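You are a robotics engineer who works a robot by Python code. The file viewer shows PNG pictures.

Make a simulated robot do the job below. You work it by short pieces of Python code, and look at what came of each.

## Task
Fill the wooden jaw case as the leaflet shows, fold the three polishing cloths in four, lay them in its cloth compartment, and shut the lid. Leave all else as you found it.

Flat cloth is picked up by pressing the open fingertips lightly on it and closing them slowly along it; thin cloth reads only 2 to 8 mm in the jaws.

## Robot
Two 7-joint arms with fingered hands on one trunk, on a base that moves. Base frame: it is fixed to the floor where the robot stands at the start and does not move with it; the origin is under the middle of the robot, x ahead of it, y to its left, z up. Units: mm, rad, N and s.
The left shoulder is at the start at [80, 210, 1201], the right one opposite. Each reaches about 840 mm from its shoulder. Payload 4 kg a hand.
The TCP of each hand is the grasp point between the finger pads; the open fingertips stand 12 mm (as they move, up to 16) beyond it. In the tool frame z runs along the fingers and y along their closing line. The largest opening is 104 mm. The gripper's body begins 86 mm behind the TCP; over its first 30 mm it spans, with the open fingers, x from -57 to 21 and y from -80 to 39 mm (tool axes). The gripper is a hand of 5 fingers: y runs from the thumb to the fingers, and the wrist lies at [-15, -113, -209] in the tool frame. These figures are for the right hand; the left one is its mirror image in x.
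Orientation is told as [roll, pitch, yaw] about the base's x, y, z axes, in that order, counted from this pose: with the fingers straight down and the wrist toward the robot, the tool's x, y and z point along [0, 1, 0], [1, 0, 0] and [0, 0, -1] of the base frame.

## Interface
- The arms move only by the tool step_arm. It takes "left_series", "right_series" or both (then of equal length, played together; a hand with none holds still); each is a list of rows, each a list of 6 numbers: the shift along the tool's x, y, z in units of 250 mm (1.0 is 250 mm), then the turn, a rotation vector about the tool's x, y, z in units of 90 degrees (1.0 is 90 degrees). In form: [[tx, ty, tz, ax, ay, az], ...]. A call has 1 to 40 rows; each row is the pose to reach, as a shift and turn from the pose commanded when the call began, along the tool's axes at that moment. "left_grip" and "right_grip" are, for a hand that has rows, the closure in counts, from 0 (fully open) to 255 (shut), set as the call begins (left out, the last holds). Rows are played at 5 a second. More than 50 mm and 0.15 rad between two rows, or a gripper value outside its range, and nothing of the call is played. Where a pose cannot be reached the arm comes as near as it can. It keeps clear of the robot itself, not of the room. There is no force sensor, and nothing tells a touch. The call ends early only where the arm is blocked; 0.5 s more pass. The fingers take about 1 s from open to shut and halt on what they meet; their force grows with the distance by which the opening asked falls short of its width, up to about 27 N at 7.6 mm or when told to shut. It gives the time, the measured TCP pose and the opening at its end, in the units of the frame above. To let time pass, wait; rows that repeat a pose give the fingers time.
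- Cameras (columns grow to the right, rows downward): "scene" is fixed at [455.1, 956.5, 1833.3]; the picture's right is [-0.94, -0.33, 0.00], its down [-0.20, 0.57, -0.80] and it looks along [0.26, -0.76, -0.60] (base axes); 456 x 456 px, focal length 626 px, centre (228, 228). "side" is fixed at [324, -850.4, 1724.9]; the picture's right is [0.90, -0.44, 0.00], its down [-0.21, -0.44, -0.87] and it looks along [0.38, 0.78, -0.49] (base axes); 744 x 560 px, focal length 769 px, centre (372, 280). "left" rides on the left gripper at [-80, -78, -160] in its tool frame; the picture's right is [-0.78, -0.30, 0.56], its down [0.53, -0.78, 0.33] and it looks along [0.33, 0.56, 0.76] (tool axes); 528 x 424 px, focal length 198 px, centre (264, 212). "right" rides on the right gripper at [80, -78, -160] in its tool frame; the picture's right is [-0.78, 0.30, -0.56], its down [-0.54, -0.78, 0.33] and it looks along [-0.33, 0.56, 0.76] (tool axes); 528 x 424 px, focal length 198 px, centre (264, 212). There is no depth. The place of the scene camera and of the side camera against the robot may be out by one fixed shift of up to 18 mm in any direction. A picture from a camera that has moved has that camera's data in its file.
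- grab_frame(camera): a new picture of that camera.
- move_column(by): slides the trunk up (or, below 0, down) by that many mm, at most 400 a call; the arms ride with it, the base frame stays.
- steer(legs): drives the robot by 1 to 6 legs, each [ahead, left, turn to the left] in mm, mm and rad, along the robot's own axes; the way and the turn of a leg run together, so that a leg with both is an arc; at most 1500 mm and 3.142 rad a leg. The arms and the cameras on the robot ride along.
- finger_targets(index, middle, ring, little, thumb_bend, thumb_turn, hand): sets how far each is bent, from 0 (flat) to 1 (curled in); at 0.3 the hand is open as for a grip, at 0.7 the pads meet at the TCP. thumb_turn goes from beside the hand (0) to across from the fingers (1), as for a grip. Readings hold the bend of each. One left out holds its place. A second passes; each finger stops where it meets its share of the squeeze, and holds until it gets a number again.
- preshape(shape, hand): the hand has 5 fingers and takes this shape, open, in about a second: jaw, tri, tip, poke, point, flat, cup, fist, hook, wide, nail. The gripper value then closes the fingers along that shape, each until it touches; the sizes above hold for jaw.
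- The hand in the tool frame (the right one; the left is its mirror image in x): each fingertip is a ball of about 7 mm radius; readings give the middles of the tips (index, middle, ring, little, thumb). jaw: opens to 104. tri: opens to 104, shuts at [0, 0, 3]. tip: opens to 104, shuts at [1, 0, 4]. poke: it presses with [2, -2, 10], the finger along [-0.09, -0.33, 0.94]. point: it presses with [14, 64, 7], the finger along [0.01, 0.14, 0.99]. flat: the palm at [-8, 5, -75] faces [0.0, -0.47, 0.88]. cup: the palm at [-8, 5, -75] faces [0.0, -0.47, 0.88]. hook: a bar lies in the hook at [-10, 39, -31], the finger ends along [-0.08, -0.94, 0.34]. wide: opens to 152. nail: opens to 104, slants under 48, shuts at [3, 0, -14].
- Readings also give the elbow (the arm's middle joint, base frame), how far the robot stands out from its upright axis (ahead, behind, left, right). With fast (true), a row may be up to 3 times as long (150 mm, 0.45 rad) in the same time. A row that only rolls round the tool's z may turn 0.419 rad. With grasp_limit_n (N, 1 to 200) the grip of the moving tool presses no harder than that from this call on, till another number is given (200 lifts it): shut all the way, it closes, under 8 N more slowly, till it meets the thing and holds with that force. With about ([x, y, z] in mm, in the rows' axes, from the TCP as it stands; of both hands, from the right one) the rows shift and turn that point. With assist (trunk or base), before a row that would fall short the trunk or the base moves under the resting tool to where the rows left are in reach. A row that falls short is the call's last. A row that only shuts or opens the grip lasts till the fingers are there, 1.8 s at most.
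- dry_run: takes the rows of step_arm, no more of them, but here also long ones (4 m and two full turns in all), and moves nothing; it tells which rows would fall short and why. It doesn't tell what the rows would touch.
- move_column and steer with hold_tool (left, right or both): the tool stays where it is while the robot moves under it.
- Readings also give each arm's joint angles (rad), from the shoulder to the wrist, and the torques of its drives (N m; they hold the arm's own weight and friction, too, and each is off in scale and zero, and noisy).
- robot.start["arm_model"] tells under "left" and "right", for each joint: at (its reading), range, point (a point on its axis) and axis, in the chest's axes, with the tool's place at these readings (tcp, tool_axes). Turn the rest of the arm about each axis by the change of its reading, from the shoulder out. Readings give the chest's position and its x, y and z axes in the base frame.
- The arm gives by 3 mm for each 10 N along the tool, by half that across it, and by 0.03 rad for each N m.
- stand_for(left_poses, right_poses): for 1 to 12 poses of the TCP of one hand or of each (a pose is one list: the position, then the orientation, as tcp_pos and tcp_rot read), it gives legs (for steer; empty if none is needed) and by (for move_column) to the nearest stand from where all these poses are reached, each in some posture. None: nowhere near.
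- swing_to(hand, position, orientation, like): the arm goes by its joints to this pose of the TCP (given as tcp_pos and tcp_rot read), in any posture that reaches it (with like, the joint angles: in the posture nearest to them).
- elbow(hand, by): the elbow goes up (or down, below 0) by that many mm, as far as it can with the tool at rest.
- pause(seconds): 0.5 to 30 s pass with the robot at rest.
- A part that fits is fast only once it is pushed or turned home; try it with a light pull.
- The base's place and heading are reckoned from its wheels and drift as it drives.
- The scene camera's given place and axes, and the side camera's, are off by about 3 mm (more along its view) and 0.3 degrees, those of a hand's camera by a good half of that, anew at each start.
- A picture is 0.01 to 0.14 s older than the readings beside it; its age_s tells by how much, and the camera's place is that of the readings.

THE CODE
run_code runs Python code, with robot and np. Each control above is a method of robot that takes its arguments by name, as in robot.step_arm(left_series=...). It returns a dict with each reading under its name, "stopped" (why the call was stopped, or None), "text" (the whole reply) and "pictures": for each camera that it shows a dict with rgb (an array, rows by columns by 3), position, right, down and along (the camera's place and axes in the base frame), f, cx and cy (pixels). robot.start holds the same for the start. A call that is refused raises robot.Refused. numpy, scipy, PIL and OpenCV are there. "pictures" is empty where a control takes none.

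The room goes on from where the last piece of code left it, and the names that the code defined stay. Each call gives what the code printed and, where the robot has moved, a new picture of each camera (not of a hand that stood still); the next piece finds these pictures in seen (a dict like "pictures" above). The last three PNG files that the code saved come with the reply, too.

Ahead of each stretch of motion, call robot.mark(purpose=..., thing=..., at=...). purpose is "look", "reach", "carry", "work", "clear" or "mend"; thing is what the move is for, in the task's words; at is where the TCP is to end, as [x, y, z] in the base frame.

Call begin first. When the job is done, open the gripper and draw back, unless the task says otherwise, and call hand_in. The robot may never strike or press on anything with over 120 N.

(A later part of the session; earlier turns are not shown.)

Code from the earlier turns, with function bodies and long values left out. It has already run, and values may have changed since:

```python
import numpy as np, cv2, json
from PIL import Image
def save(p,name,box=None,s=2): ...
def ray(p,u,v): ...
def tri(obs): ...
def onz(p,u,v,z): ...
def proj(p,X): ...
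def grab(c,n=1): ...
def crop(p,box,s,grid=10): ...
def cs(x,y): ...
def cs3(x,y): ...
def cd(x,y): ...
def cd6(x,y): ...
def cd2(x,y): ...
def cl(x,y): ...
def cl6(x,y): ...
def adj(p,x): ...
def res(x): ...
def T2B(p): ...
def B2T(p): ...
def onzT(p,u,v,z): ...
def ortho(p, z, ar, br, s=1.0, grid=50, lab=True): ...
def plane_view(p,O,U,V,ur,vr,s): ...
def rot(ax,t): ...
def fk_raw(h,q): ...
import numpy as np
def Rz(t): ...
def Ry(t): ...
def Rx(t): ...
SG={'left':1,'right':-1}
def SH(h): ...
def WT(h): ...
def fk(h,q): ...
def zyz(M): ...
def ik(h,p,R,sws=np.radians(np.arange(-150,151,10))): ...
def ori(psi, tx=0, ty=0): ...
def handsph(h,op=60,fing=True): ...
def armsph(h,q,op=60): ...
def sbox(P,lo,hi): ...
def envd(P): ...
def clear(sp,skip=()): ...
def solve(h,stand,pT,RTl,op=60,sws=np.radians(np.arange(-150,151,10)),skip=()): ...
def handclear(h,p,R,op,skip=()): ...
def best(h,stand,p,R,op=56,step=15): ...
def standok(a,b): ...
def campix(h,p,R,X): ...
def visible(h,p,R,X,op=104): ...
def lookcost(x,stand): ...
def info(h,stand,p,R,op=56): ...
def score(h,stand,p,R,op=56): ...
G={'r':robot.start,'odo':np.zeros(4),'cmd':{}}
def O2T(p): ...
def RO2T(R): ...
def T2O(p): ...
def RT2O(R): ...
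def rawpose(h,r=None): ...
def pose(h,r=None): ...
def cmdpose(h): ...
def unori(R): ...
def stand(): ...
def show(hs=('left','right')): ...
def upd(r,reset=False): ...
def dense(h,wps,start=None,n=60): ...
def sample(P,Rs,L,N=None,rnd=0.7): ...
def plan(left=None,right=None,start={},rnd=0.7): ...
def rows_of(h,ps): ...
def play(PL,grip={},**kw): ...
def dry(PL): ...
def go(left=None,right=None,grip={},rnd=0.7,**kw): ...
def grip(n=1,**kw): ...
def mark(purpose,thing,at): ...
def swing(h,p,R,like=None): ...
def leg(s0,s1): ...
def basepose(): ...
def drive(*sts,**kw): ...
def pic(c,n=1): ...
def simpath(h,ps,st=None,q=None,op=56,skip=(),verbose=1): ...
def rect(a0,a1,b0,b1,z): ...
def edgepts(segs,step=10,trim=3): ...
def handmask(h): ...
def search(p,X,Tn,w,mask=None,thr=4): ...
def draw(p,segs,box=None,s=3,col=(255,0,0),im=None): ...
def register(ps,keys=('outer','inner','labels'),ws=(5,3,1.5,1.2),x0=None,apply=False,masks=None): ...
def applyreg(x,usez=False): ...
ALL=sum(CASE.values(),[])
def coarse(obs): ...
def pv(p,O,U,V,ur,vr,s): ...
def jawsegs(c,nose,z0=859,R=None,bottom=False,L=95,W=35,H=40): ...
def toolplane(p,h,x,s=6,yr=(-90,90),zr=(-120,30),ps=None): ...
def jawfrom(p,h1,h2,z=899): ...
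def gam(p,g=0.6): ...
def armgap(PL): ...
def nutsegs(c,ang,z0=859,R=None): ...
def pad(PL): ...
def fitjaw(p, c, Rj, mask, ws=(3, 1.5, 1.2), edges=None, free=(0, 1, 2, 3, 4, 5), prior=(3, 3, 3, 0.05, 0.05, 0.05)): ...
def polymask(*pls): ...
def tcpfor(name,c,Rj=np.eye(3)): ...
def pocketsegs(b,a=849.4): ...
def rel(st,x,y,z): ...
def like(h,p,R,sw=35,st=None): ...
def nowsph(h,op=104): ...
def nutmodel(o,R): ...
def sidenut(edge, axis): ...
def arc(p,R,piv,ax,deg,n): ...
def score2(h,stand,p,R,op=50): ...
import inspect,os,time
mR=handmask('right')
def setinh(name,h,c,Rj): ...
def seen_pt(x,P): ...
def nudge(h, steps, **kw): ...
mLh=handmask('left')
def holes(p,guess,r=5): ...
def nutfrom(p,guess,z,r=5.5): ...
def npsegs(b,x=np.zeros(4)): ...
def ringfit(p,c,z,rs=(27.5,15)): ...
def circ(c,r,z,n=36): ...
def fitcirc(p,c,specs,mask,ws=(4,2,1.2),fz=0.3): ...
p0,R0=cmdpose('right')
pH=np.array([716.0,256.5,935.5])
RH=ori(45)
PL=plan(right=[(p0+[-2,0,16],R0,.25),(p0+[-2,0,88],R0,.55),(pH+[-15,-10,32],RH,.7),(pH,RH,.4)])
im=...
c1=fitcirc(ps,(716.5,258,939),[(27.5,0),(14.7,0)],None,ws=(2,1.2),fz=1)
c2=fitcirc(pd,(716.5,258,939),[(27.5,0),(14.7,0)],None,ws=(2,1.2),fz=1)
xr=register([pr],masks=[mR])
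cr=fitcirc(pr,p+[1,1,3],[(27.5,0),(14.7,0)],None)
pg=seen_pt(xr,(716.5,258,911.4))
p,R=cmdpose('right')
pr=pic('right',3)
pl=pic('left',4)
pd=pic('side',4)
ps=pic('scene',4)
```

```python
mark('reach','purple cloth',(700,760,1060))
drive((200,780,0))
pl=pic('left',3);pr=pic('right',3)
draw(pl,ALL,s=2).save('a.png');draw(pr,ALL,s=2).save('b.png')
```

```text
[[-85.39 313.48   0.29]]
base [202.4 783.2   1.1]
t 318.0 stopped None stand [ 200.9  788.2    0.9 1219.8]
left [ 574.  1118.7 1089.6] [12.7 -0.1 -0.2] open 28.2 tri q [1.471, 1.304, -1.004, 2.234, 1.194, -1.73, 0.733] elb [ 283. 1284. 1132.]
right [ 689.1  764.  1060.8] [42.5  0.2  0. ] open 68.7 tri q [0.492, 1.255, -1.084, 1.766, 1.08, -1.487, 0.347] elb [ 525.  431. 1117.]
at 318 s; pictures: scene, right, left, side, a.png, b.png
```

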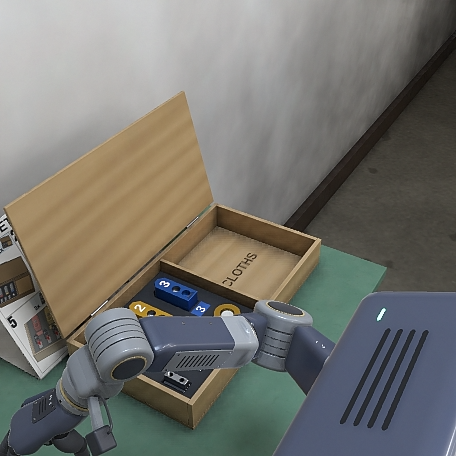

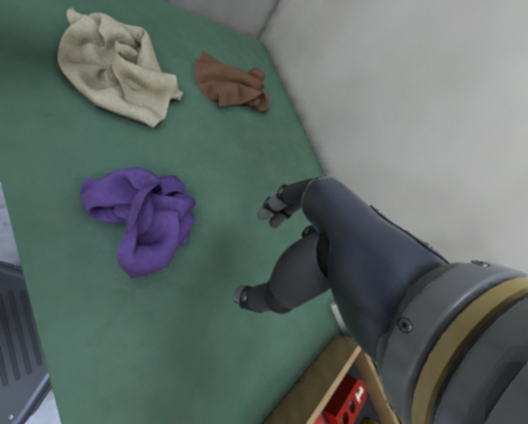

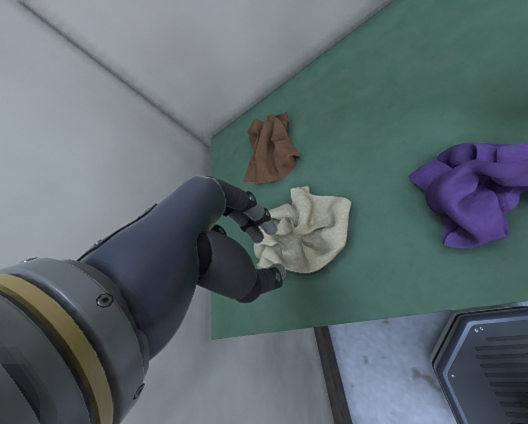

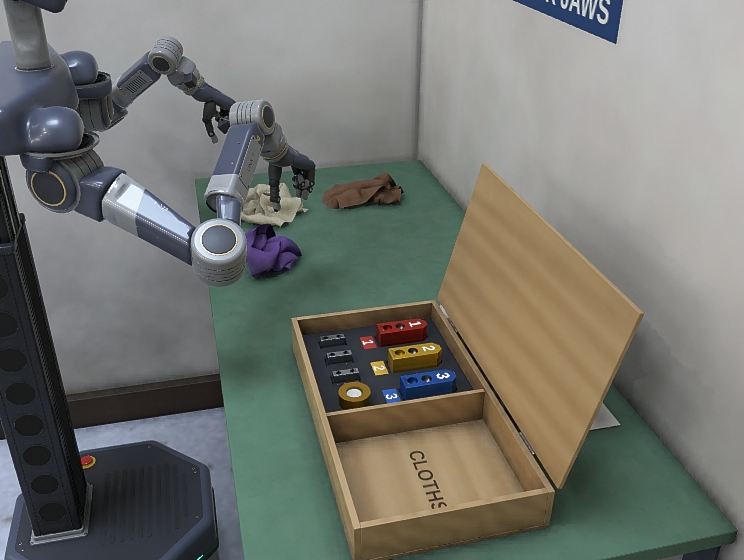

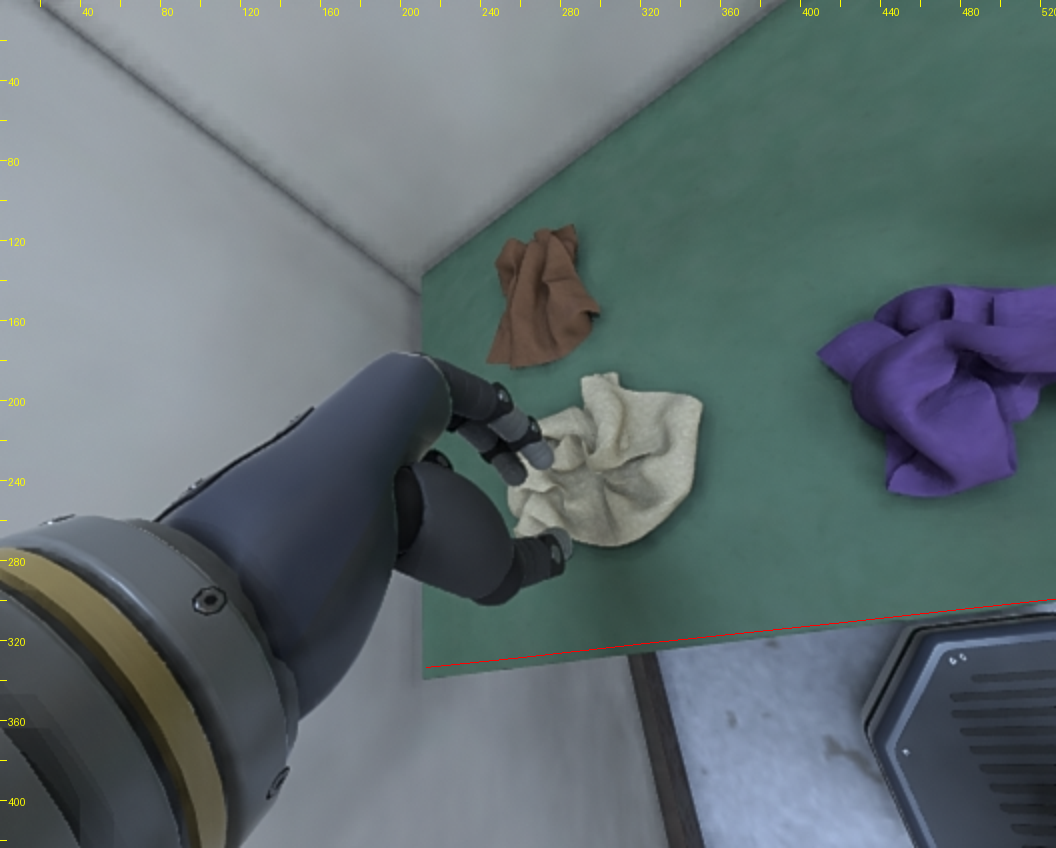

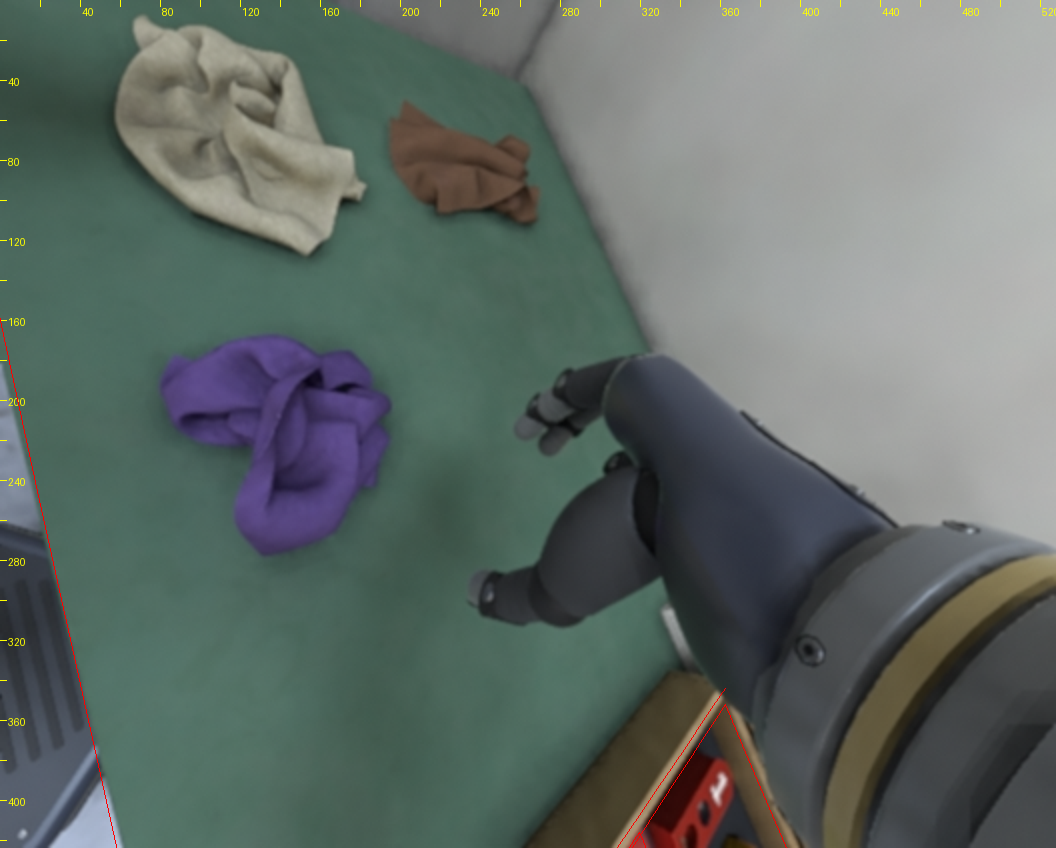

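```python
PL0=dict(pl);  # keep
x=register([pl,pr],keys=('outer','inner','table'),masks=[mLh,mR],ws=(8,5,3,1.5,1.2),apply=True);show()
pl=pic('left',6);pr=pic('right',6)
def enh(im,lo=1,hi=99.5,mask=None):
    a=np.asarray(im).astype(np.float32);lab=cv2.cvtColor(np.asarray(im),cv2.COLOR_RGB2LAB)
    lab[...,0]=cv2.createCLAHE(3.0,(4,4)).apply(lab[...,0]);return Image.fromarray(cv2.cvtColor(lab,cv2.COLOR_LAB2RGB))
def ecrop(p,box,s,g=10,gm=.75):
    q=dict(p);x0,y0,x1,y1=box;a=gam(p,gm)['rgb'].copy();sub=a[y0:y1,x0:x1]
    lab=cv2.cvtColor(sub,cv2.COLOR_RGB2LAB);lab[...,0]=cv2.createCLAHE(2.5,(2,2)).apply(lab[...,0]);a[y0:y1,x0:x1]=cv2.cvtColor(lab,cv2.COLOR_LAB2RGB);q['rgb']=a
    return crop(q,box,s,g)
ecrop(pl,(400,130,528,260),8).save('a.png');ecrop(pr,(70,155,210,290),7).save('b.png')
print(onzT(pl,408,177,861),onzT(pr,177,175,861))
print(sorted(os.listdir('pics'))[-8:])
```

```text
case seen shifted by [11.7   9.36  5.21 19.11] n 113 med 0.15
odo [21.317 36.675  0.    -0.043]
t 318.0 stopped None stand [ 200.   790.2   -0.2 1219.8]
left [ 579.4 1113.5 1089.6] [11.6 -0.1 -0.2] open 28.2 tri q [1.471, 1.304, -1.004, 2.234, 1.194, -1.73, 0.733] elb [ 291. 1284. 1132.]
right [ 687.6  756.7 1060.8] [41.4  0.2  0. ] open 68.7 tri q [0.492, 1.255, -1.084, 1.766, 1.08, -1.487, 0.347] elb [ 517.  427. 1117.]
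[709.7 942.1 861. ] [712.5 940.  861. ]
['645_right.json', '645_right.png', '646_right.json', '646_right.png', '647_right.json', '647_right.png', '648_right.json', '648_right.png']
at 318 s; pictures: a.png, b.png
```

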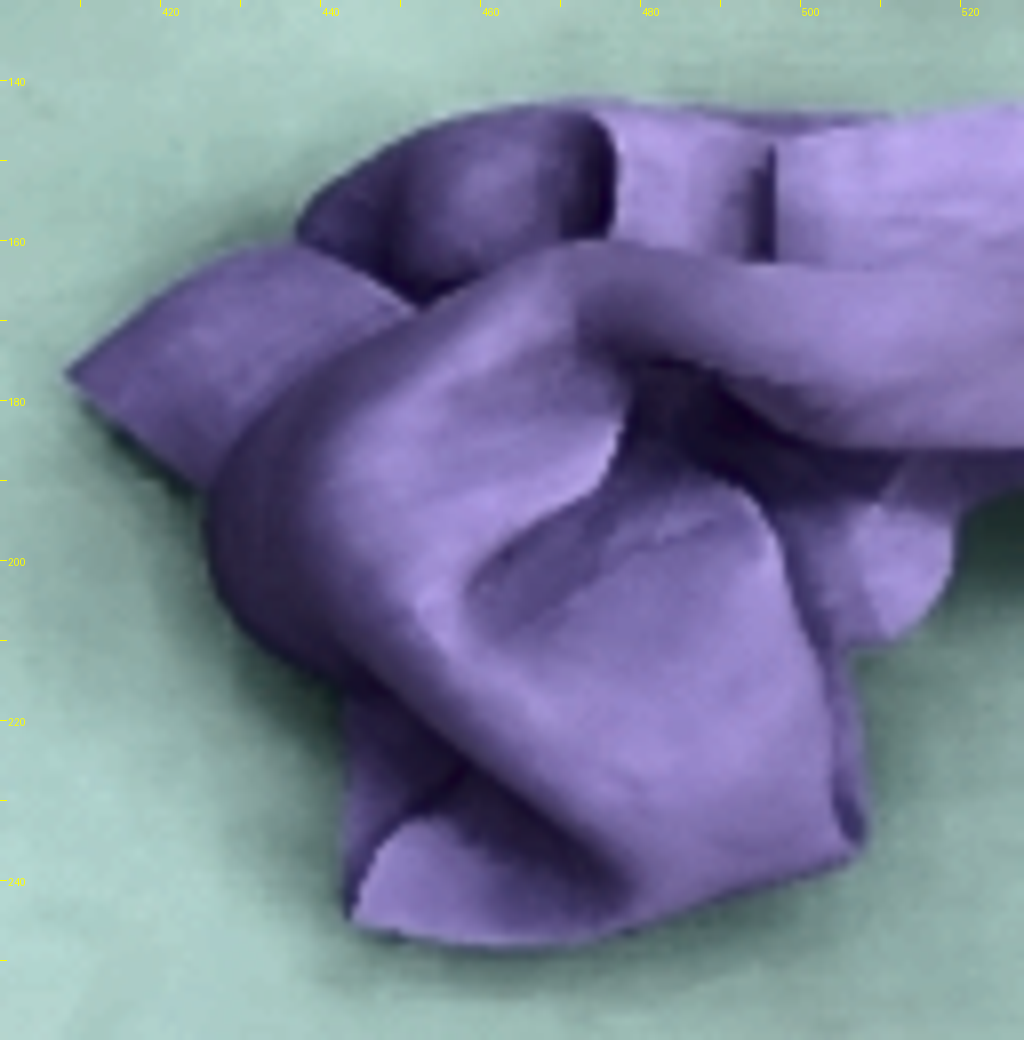

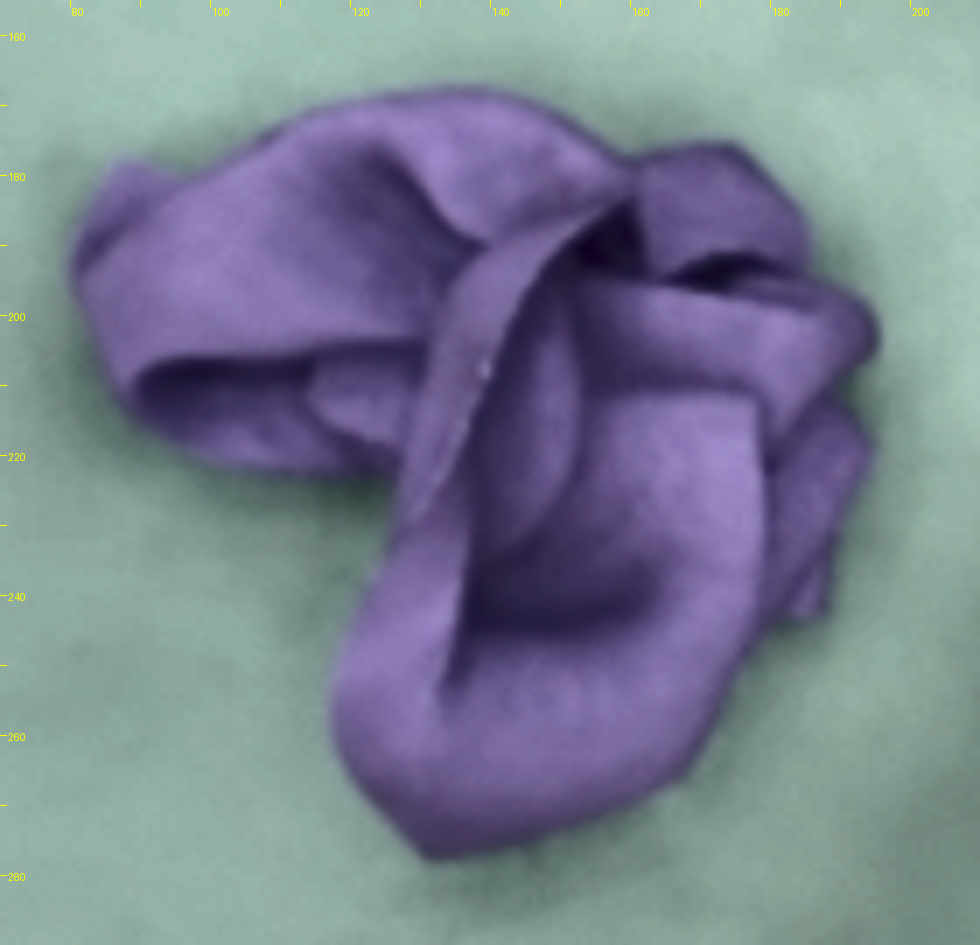

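```python
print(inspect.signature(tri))
def tri2(*obs):
    A=np.zeros((3,3));b=np.zeros(3);rays=[]
    for p,u,v in obs:
        d=np.array(p['along'])+(u-p['cx'])/p['f']*np.array(p['right'])+(v-p['cy'])/p['f']*np.array(p['down']);d/=np.linalg.norm(d);o=np.array(p['position'],float)
        M=np.eye(3)-np.outer(d,d);A+=M;b+=M@o;rays.append((o,M))
    X=np.linalg.solve(A,b);print(B2T(X).round(1),'miss',[round(float(np.linalg.norm(M@(X-o))),1) for o,M in rays]);return B2T(X)
P1=tri2((pl,408,177),(pr,175,175.5));P2=tri2((pl,497,147),(pr,178,211.5))
tri2((pl,443,244),(pr,87,177.5));tri2((pl,508,236),(pr,88,210));tri2((pl,470,161),(pr,160,182));tri2((pl,437,161),(pr,185,188))
print(onzT(pr,187,243,862),onzT(pr,132,277,870))
ortho(gam(pr,.7),875,(520,780),(740,1000),3.5,20).save('a.png');ortho(gam(pl,.7),865,(520,1150),(740,1400),1.5,50).save('b.png')
```

```text
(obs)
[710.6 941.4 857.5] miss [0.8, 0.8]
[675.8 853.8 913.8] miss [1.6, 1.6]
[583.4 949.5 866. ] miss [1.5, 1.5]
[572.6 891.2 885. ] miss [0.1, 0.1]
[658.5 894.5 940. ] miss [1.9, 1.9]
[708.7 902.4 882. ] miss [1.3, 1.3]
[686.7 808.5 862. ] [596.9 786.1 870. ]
at 318 s; pictures: a.png, b.png
```

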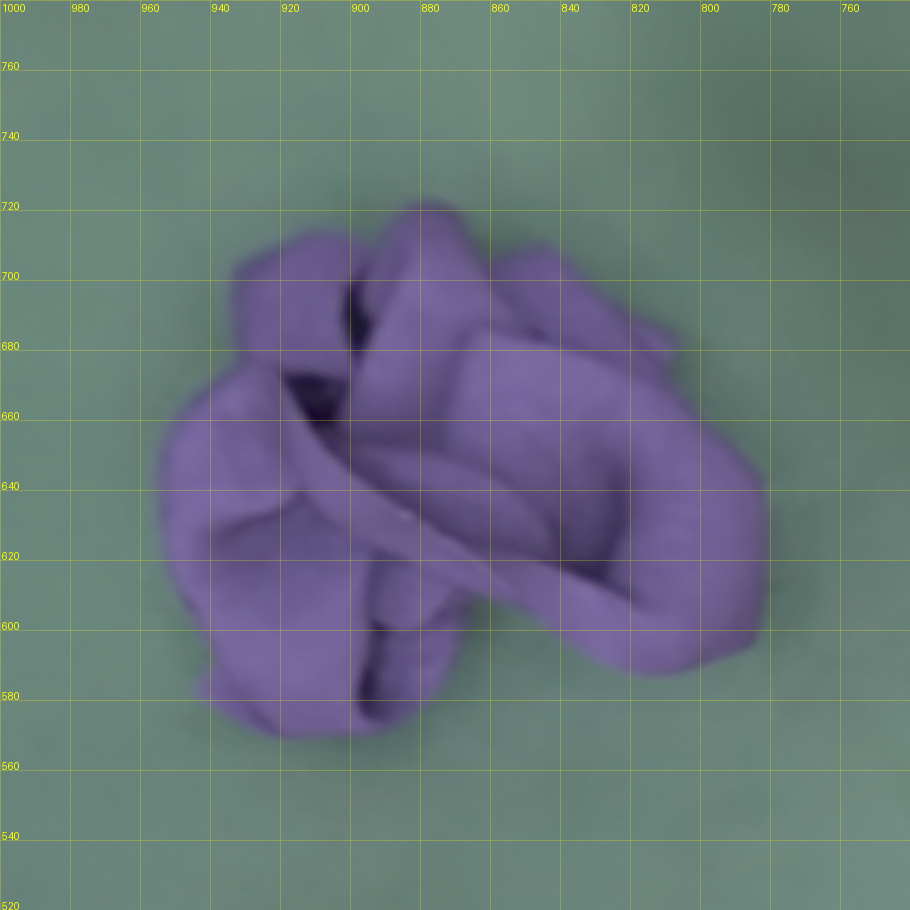

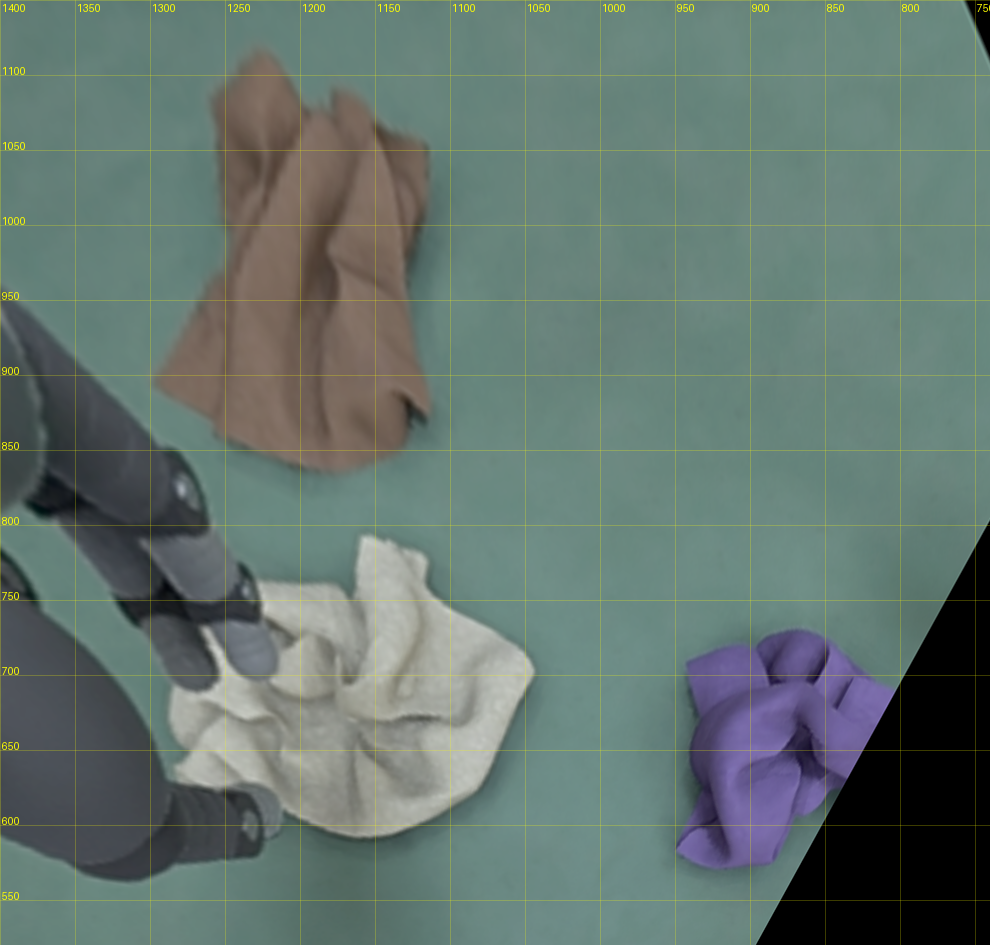

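```python
st=stand()
for h in SG:
    print(h,[(psi,round(score2(h,st,(663,842,915),ori(psi)))) for psi in range(-140,150,20)])
tri2((pl,496.5,162),(pr,160,211));tri2((pl,527,143),(pr,179,232));tri2((pl,476,150),(pr,180,198))
# lifted poses
for h,g in(('right',1),('left',-1)):
  for z in(1150,1250,1350):
    print(h,z,[(tx,round(score2(h,st,(720,790-g*100,z),ori(g*45,tx)))) for tx in(0,-20,-40,-60,-80)])
```

```text
left [(-140, 23), (-120, 50), (-100, 77), (-80, 101), (-60, 114), (-40, 107), (-20, 90), (0, 58), (20, 24), (40, -99), (60, -99), (80, -99), (100, -99), (120, -99), (140, -99)]
right [(-140, -99), (-120, -99), (-100, -99), (-80, -99), (-60, -99), (-40, -3), (-20, 21), (0, 49), (20, 81), (40, 108), (60, 120), (80, 114), (100, 95), (120, 68), (140, 40)]
[655.2 862.5 910.2] miss [4.2, 4.2]
[670.9 824.6 902.2] miss [2.1, 2.1]
[682.9 873.1 917.4] miss [0.1, 0.1]
right 1150 [(0, 51), (-20, 109), (-40, 91), (-60, 89), (-80, 98)]
right 1250 [(0, 32), (-20, 87), (-40, 103), (-60, 87), (-80, 91)]
right 1350 [(0, 18), (-20, 59), (-40, 103), (-60, 103), (-80, 92)]
left 1150 [(0, 51), (-20, 108), (-40, 90), (-60, 88), (-80, 98)]
left 1250 [(0, 32), (-20, 87), (-40, 103), (-60, 86), (-80, 90)]
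left 1350 [(0, 18), (-20, 59), (-40, 102), (-60, 102), (-80, 91)]
at 318 s; pictures: none, as the robot has not moved
```

```python
PL=plan(left=[((630,900,1040),ori(-35)),((663,842,985),ori(-49),.8)],right=[((700,660,1040),ori(55)),((700,640,1020),ori(60),.8)])
simpath('left',PL['left'],op=44);simpath('right',PL['right'],op=60);print(armgap(PL))
mark('reach','purple cloth',(663,842,912))
play(PL,{'left':140});show()
pl2=pic('left',6);pr2=pic('right',6)
ecrop(pl2,(220,170,380,330),6).save('a.png');ecrop(pr2,(90,60,260,220),6).save('b.png')
```

```text
left rows 10 clear (100.9, 'wall2', 35, 0) margin (0.28, 6, 0) end sw 60 [ 0.7   1.11 -1.31  1.86  1.07 -1.29  0.17]
right rows 10 clear (137.4, 'case', 6, 9) margin (0.51, 6, 0) end sw 57 [ 0.84  1.18 -1.14  1.64  1.43 -1.4  -0.39]
[208, 205, 203, 202, 201, 180, 156, 136, 119, 114]
left joints allow a turn about the tool's z of: [3.142, -2.793] | right joints allow a turn about the tool's z of: [3.316, -2.443]
t 321.0 stopped None stand [ 200.9  787.7   -0.2 1219.7]
left [662.8 843.2 985.5] [-49.2   0.2   0.1] open 45.0 tri q [0.726, 1.176, -1.36, 1.862, 1.117, -1.237, 0.188] elb [ 473. 1195. 1103.]
right [ 699.2  640.7 1019.9] [59.9 -0.3 -0.1] open 68.7 tri q [0.798, 1.103, -1.04, 1.651, 1.349, -1.48, -0.398] elb [ 450.  378. 1080.]
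at 321 s; pictures: scene, right, left, side, a.png, b.png
```

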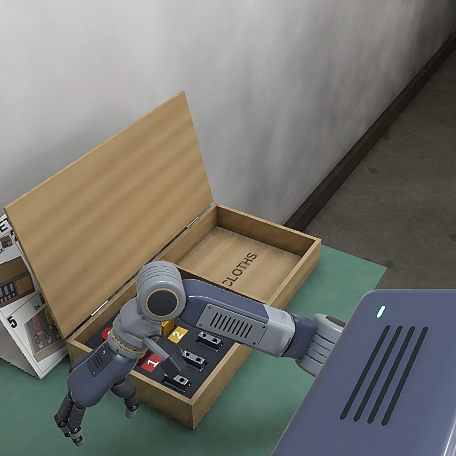

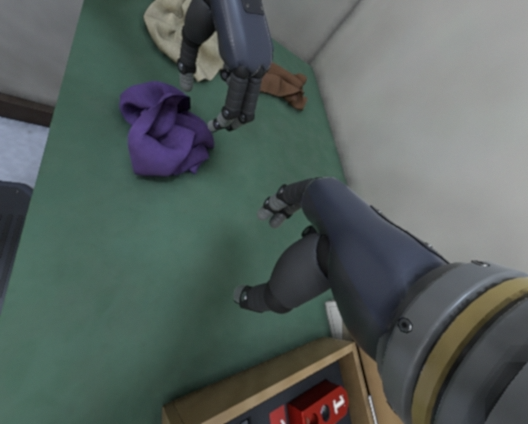

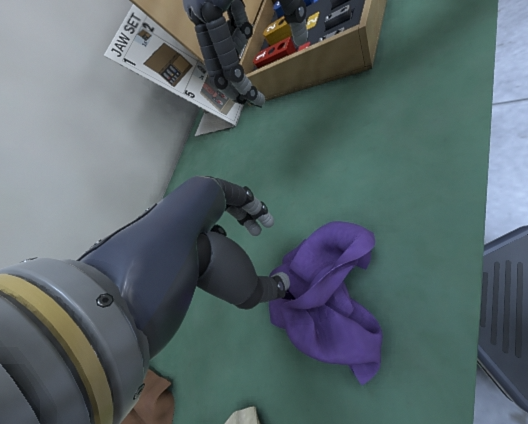

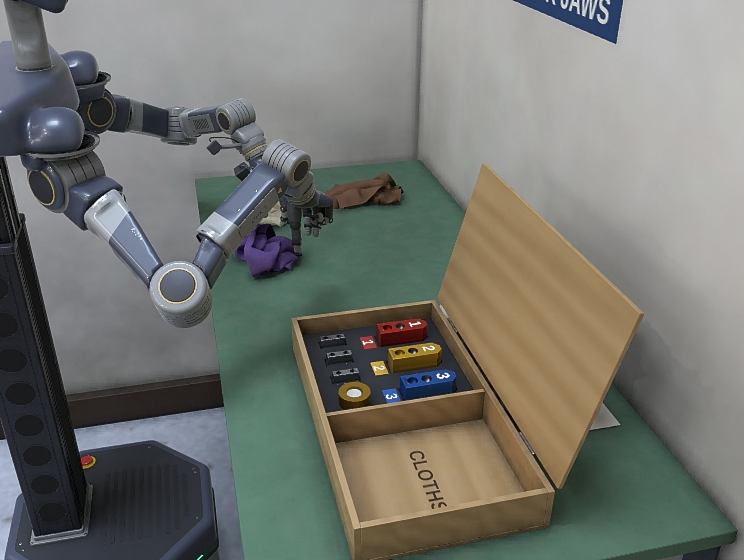

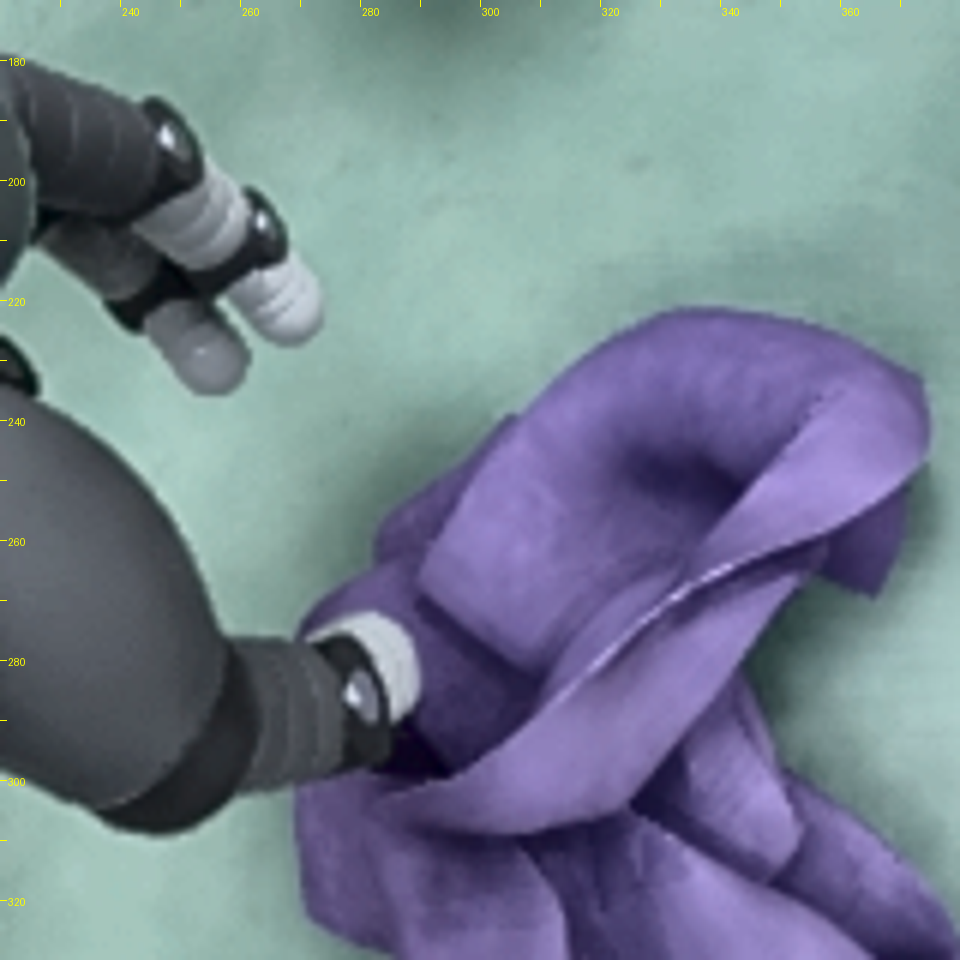

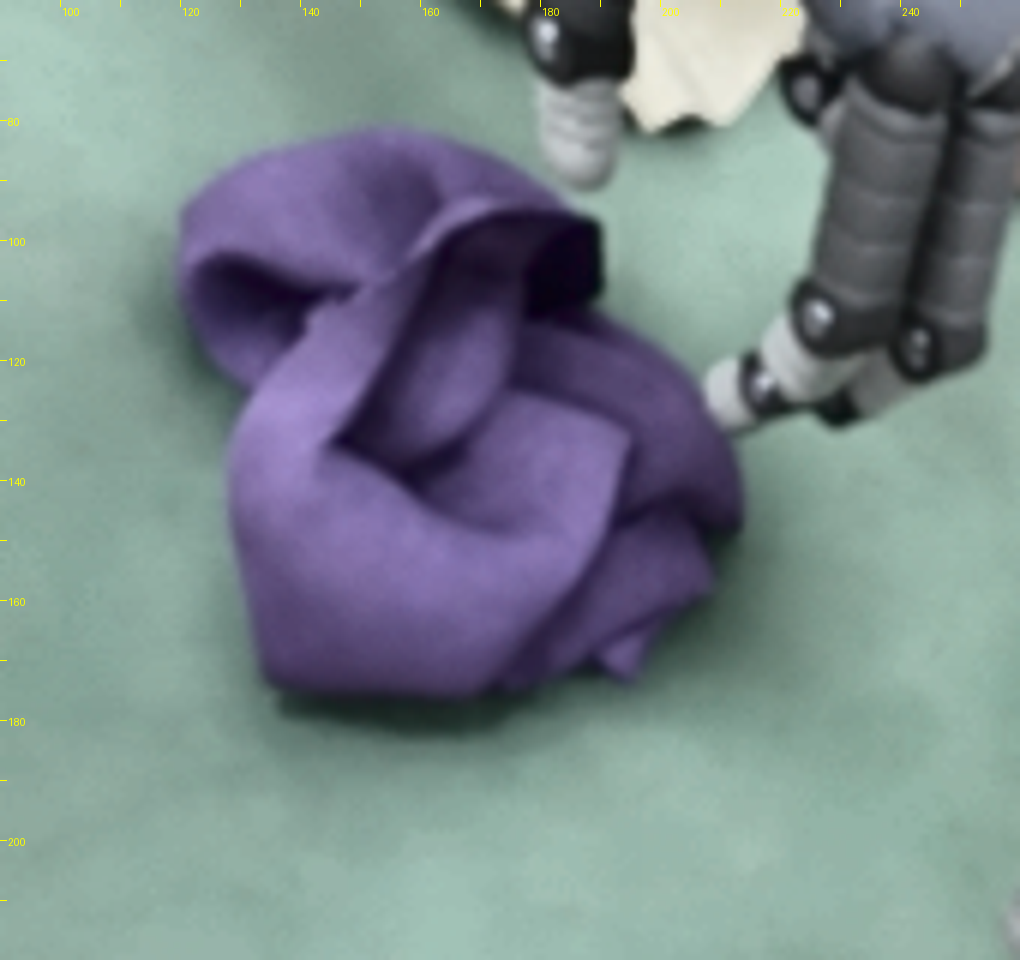

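```python
P2=tri2((pl2,289.5,268.3),(pr2,195,132.5),(pl,497,147),(pr,178,211.5));tri2((pl2,289.5,268.3),(pr2,195,132.5))
def curve3(pa,uva,pb,poly):
    # points uva in pa, matched onto polyline poly in pb by epipolar search
    poly=np.array(poly,float);T=np.linspace(0,len(poly)-1,400);Q=np.c_[np.interp(T,range(len(poly)),poly[:,0]),np.interp(T,range(len(poly)),poly[:,1])];out=[]
    for u,v in uva:
        zs=np.arange(850,1400,.5);X=np.array([onzT(pa,u,v,z) for z in zs]);uv=proj(pb,T2B(X));d=np.linalg.norm(uv[:,None]-Q[None],axis=-1).min(1);i=np.argmin(d);out.append(X[i]);print((u,v),X[i].round(1),d[i].round(1))
    return out
curve3(pl2,[(297,274),(305,280)],pr2,[(195,132.5),(186,127.5),(175,124.5)])
curve3(pl2,[(296,255),(304,243),(315,230)],pr2,[(195,132.5),(192,145),(186,158),(178,167),(172,175)])
print(tri2((pl2,305,238.5),(pr2,195.5,173.5)),onzT(pl2,366,269,861),onzT(pl2,364,384,861))
```

```text
[675.9 855.1 913.5] miss [2.8, 0.7, 1.9, 2.1]
[677.4 857.9 909.9] miss [0.7, 0.7]
(297, 274) [666.5 861.9 909. ] 0.1
(305, 280) [656.  865.8 905.5] 0.1
(296, 255) [672.8 839.7 912. ] 0.0
(304, 243) [668.2 821.9 907.5] 0.1
(315, 230) [659.5 801.7 903.5] 0.1
[690.5 809.3 861. ] miss [0.0, 0.0]
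[690.526 809.286 860.981] [600.1 831.6 861. ] [582.5 951.7 861. ]
at 321 s; pictures: none, as the robot has not moved
```

```python
G['cmd']={}
go(left=[((664,850,945),ori(-66),.7),((664,850,911),ori(-67),.4)],grip={'left':168})
pl3=pic('left',4);pr3=pic('right',4)
ecrop(pl3,(210,180,350,310),7).save('a.png');ecrop(pr3,(130,70,240,190),8).save('b.png')
```

```text
left joints allow a turn about the tool's z of: [2.793, -1.745]
t 322.7 stopped None stand [ 200.9  787.8   -0.2 1219.7]
left [664.2 848.9 910.9] [-67.1   0.1   0.2] open 35.8 tri q [0.777, 1.054, -1.478, 1.691, 1.269, -1.098, -0.351] elb [ 453. 1193. 1072.]
at 323 s; pictures: scene, left, side, a.png, b.png
```

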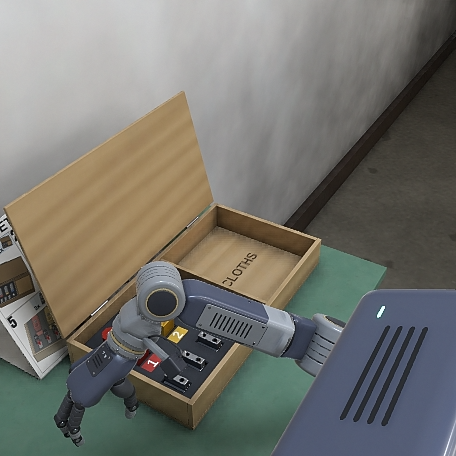

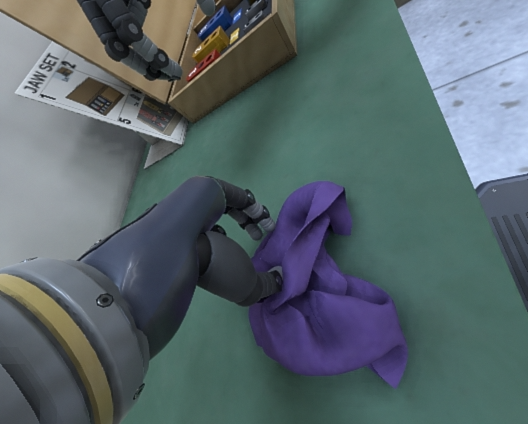

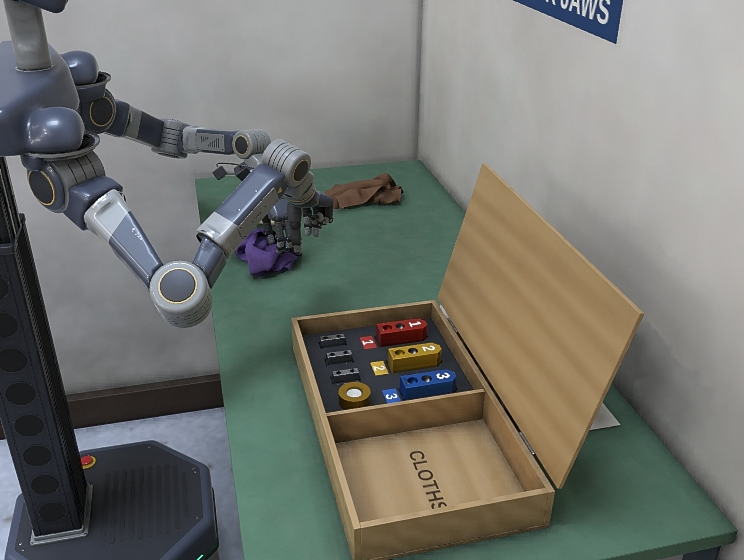

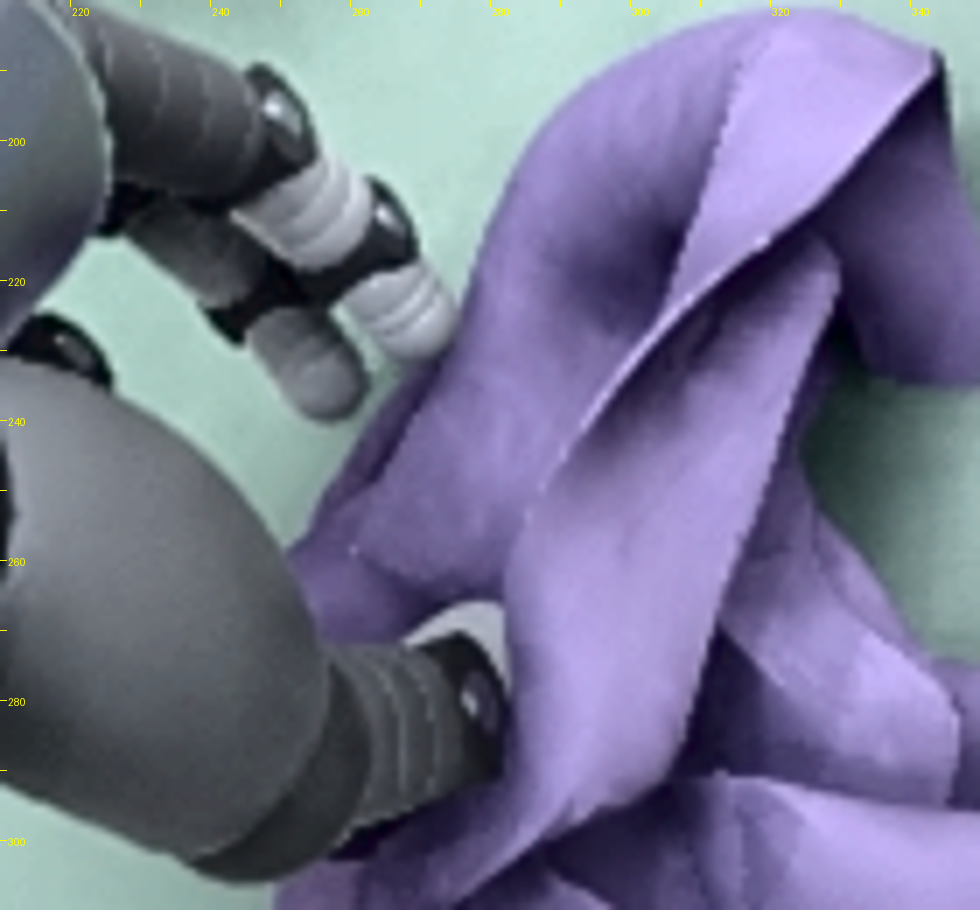

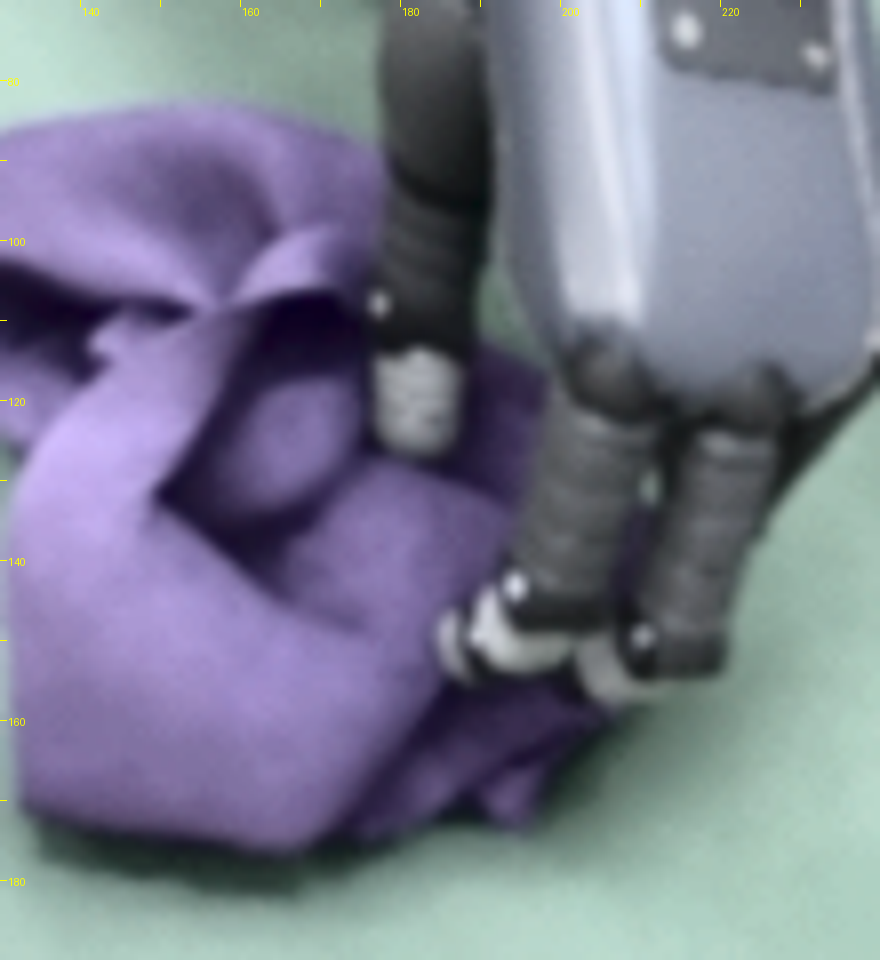

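```python
print([onzT(pl3,260,258.5,z) for z in(910,905,900)])
p,R=cmdpose('left')
play({'left':[(p+[0,0,-2],R)]*6},{'left':255},grasp_limit_n=200);show(['left']);print(G['r']['left_fingertips'])
pl3=pic('left',4);pr3=pic('right',4)
ecrop(pl3,(210,180,350,310),7).save('a.png');ecrop(pr3,(130,70,240,190),8).save('b.png')
```

```text
[array([677.6, 857. , 910. ]), array([681.1, 856.1, 905. ]), array([684.7, 855.1, 900. ])]
left joints allow a turn about the tool's z of: [2.793, -1.745]
t 324.5 stopped None stand [ 200.9  787.7   -0.2 1219.7]
left [664.5 849.  909.7] [-67.1   0.1   0.2] open 0.2 tri q [0.778, 1.051, -1.482, 1.691, 1.265, -1.094, -0.351] elb [ 449. 1195. 1069.]
[[-9.0, 0.8, 3.0], [8.7, 2.3, 4.2], [25.1, -7.2, -55.7], [36.0, -8.9, -61.6], [0.0, -9.4, 2.7]]
at 326 s; pictures: scene, left, side, a.png, b.png
```

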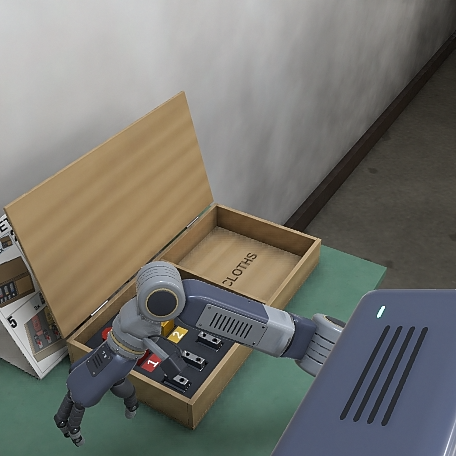

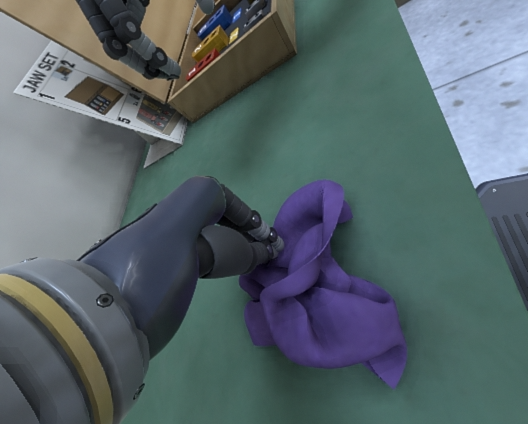

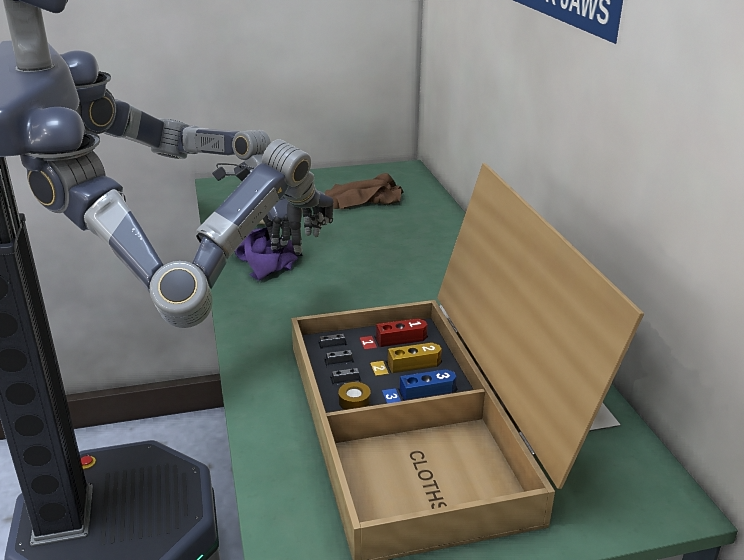

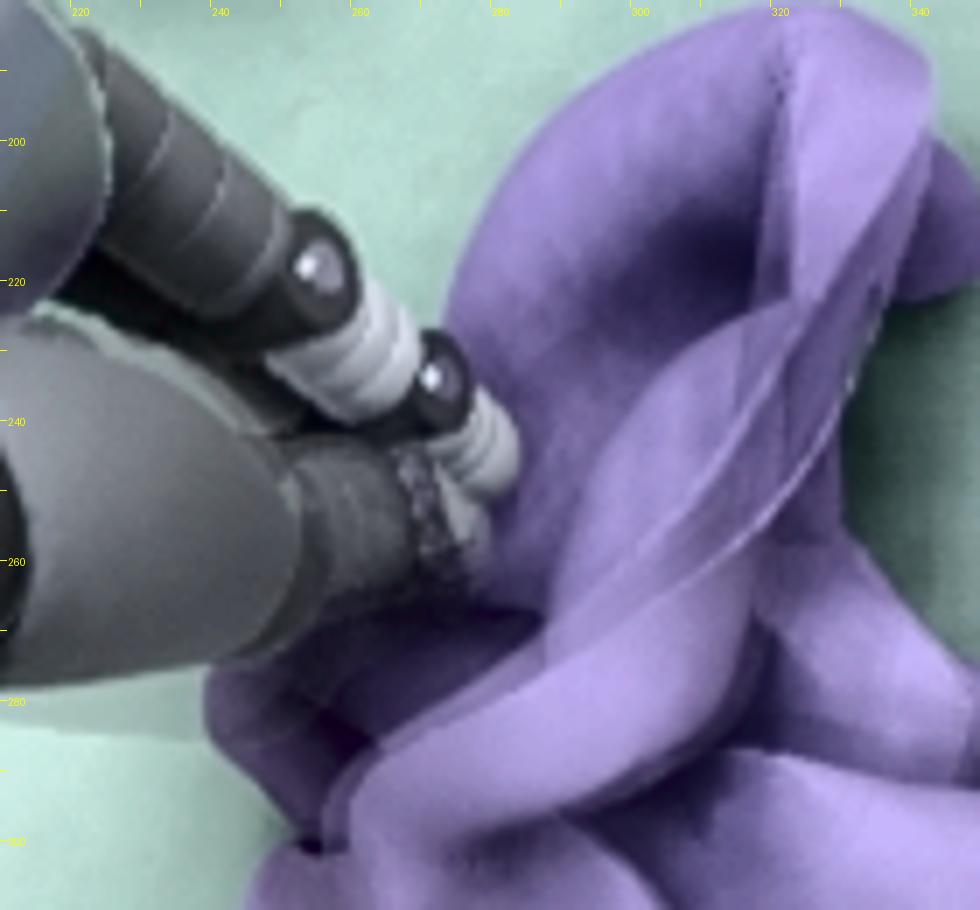

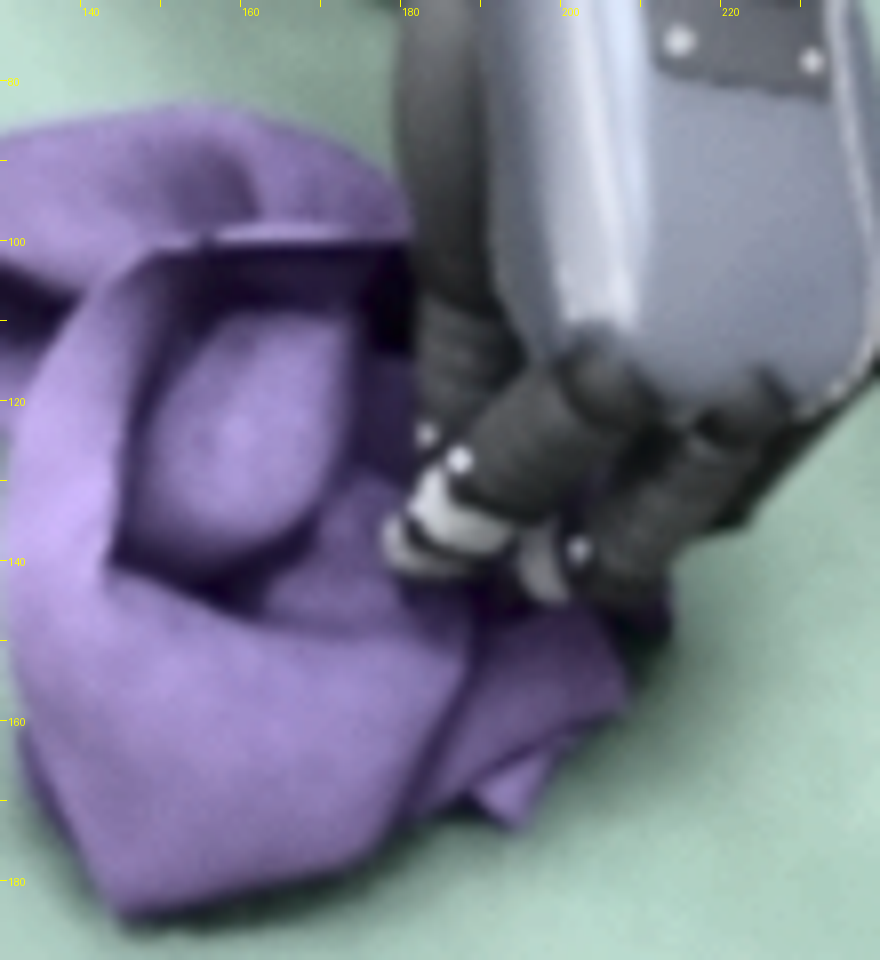

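```python
mark('work','purple cloth',(664,849,935))
nudge('left',[((0,0,25),0,.4)])
pl3=pic('left',1);pr3=pic('right',1)
ecrop(pl3,(210,180,350,310),7).save('a.png');ecrop(pr3,(130,70,240,190),8).save('b.png')
```

```text
left joints allow a turn about the tool's z of: [2.793, -1.745]
t 326.6 stopped None stand [ 200.9  787.7   -0.2 1219.7]
left [664.2 850.5 933.2] [-67.1   0.1   0.2] open 0.2 tri q [0.771, 1.089, -1.436, 1.717, 1.295, -1.14, -0.325] elb [ 453. 1193. 1080.]
at 328 s; pictures: scene, left, side, a.png, b.png
```

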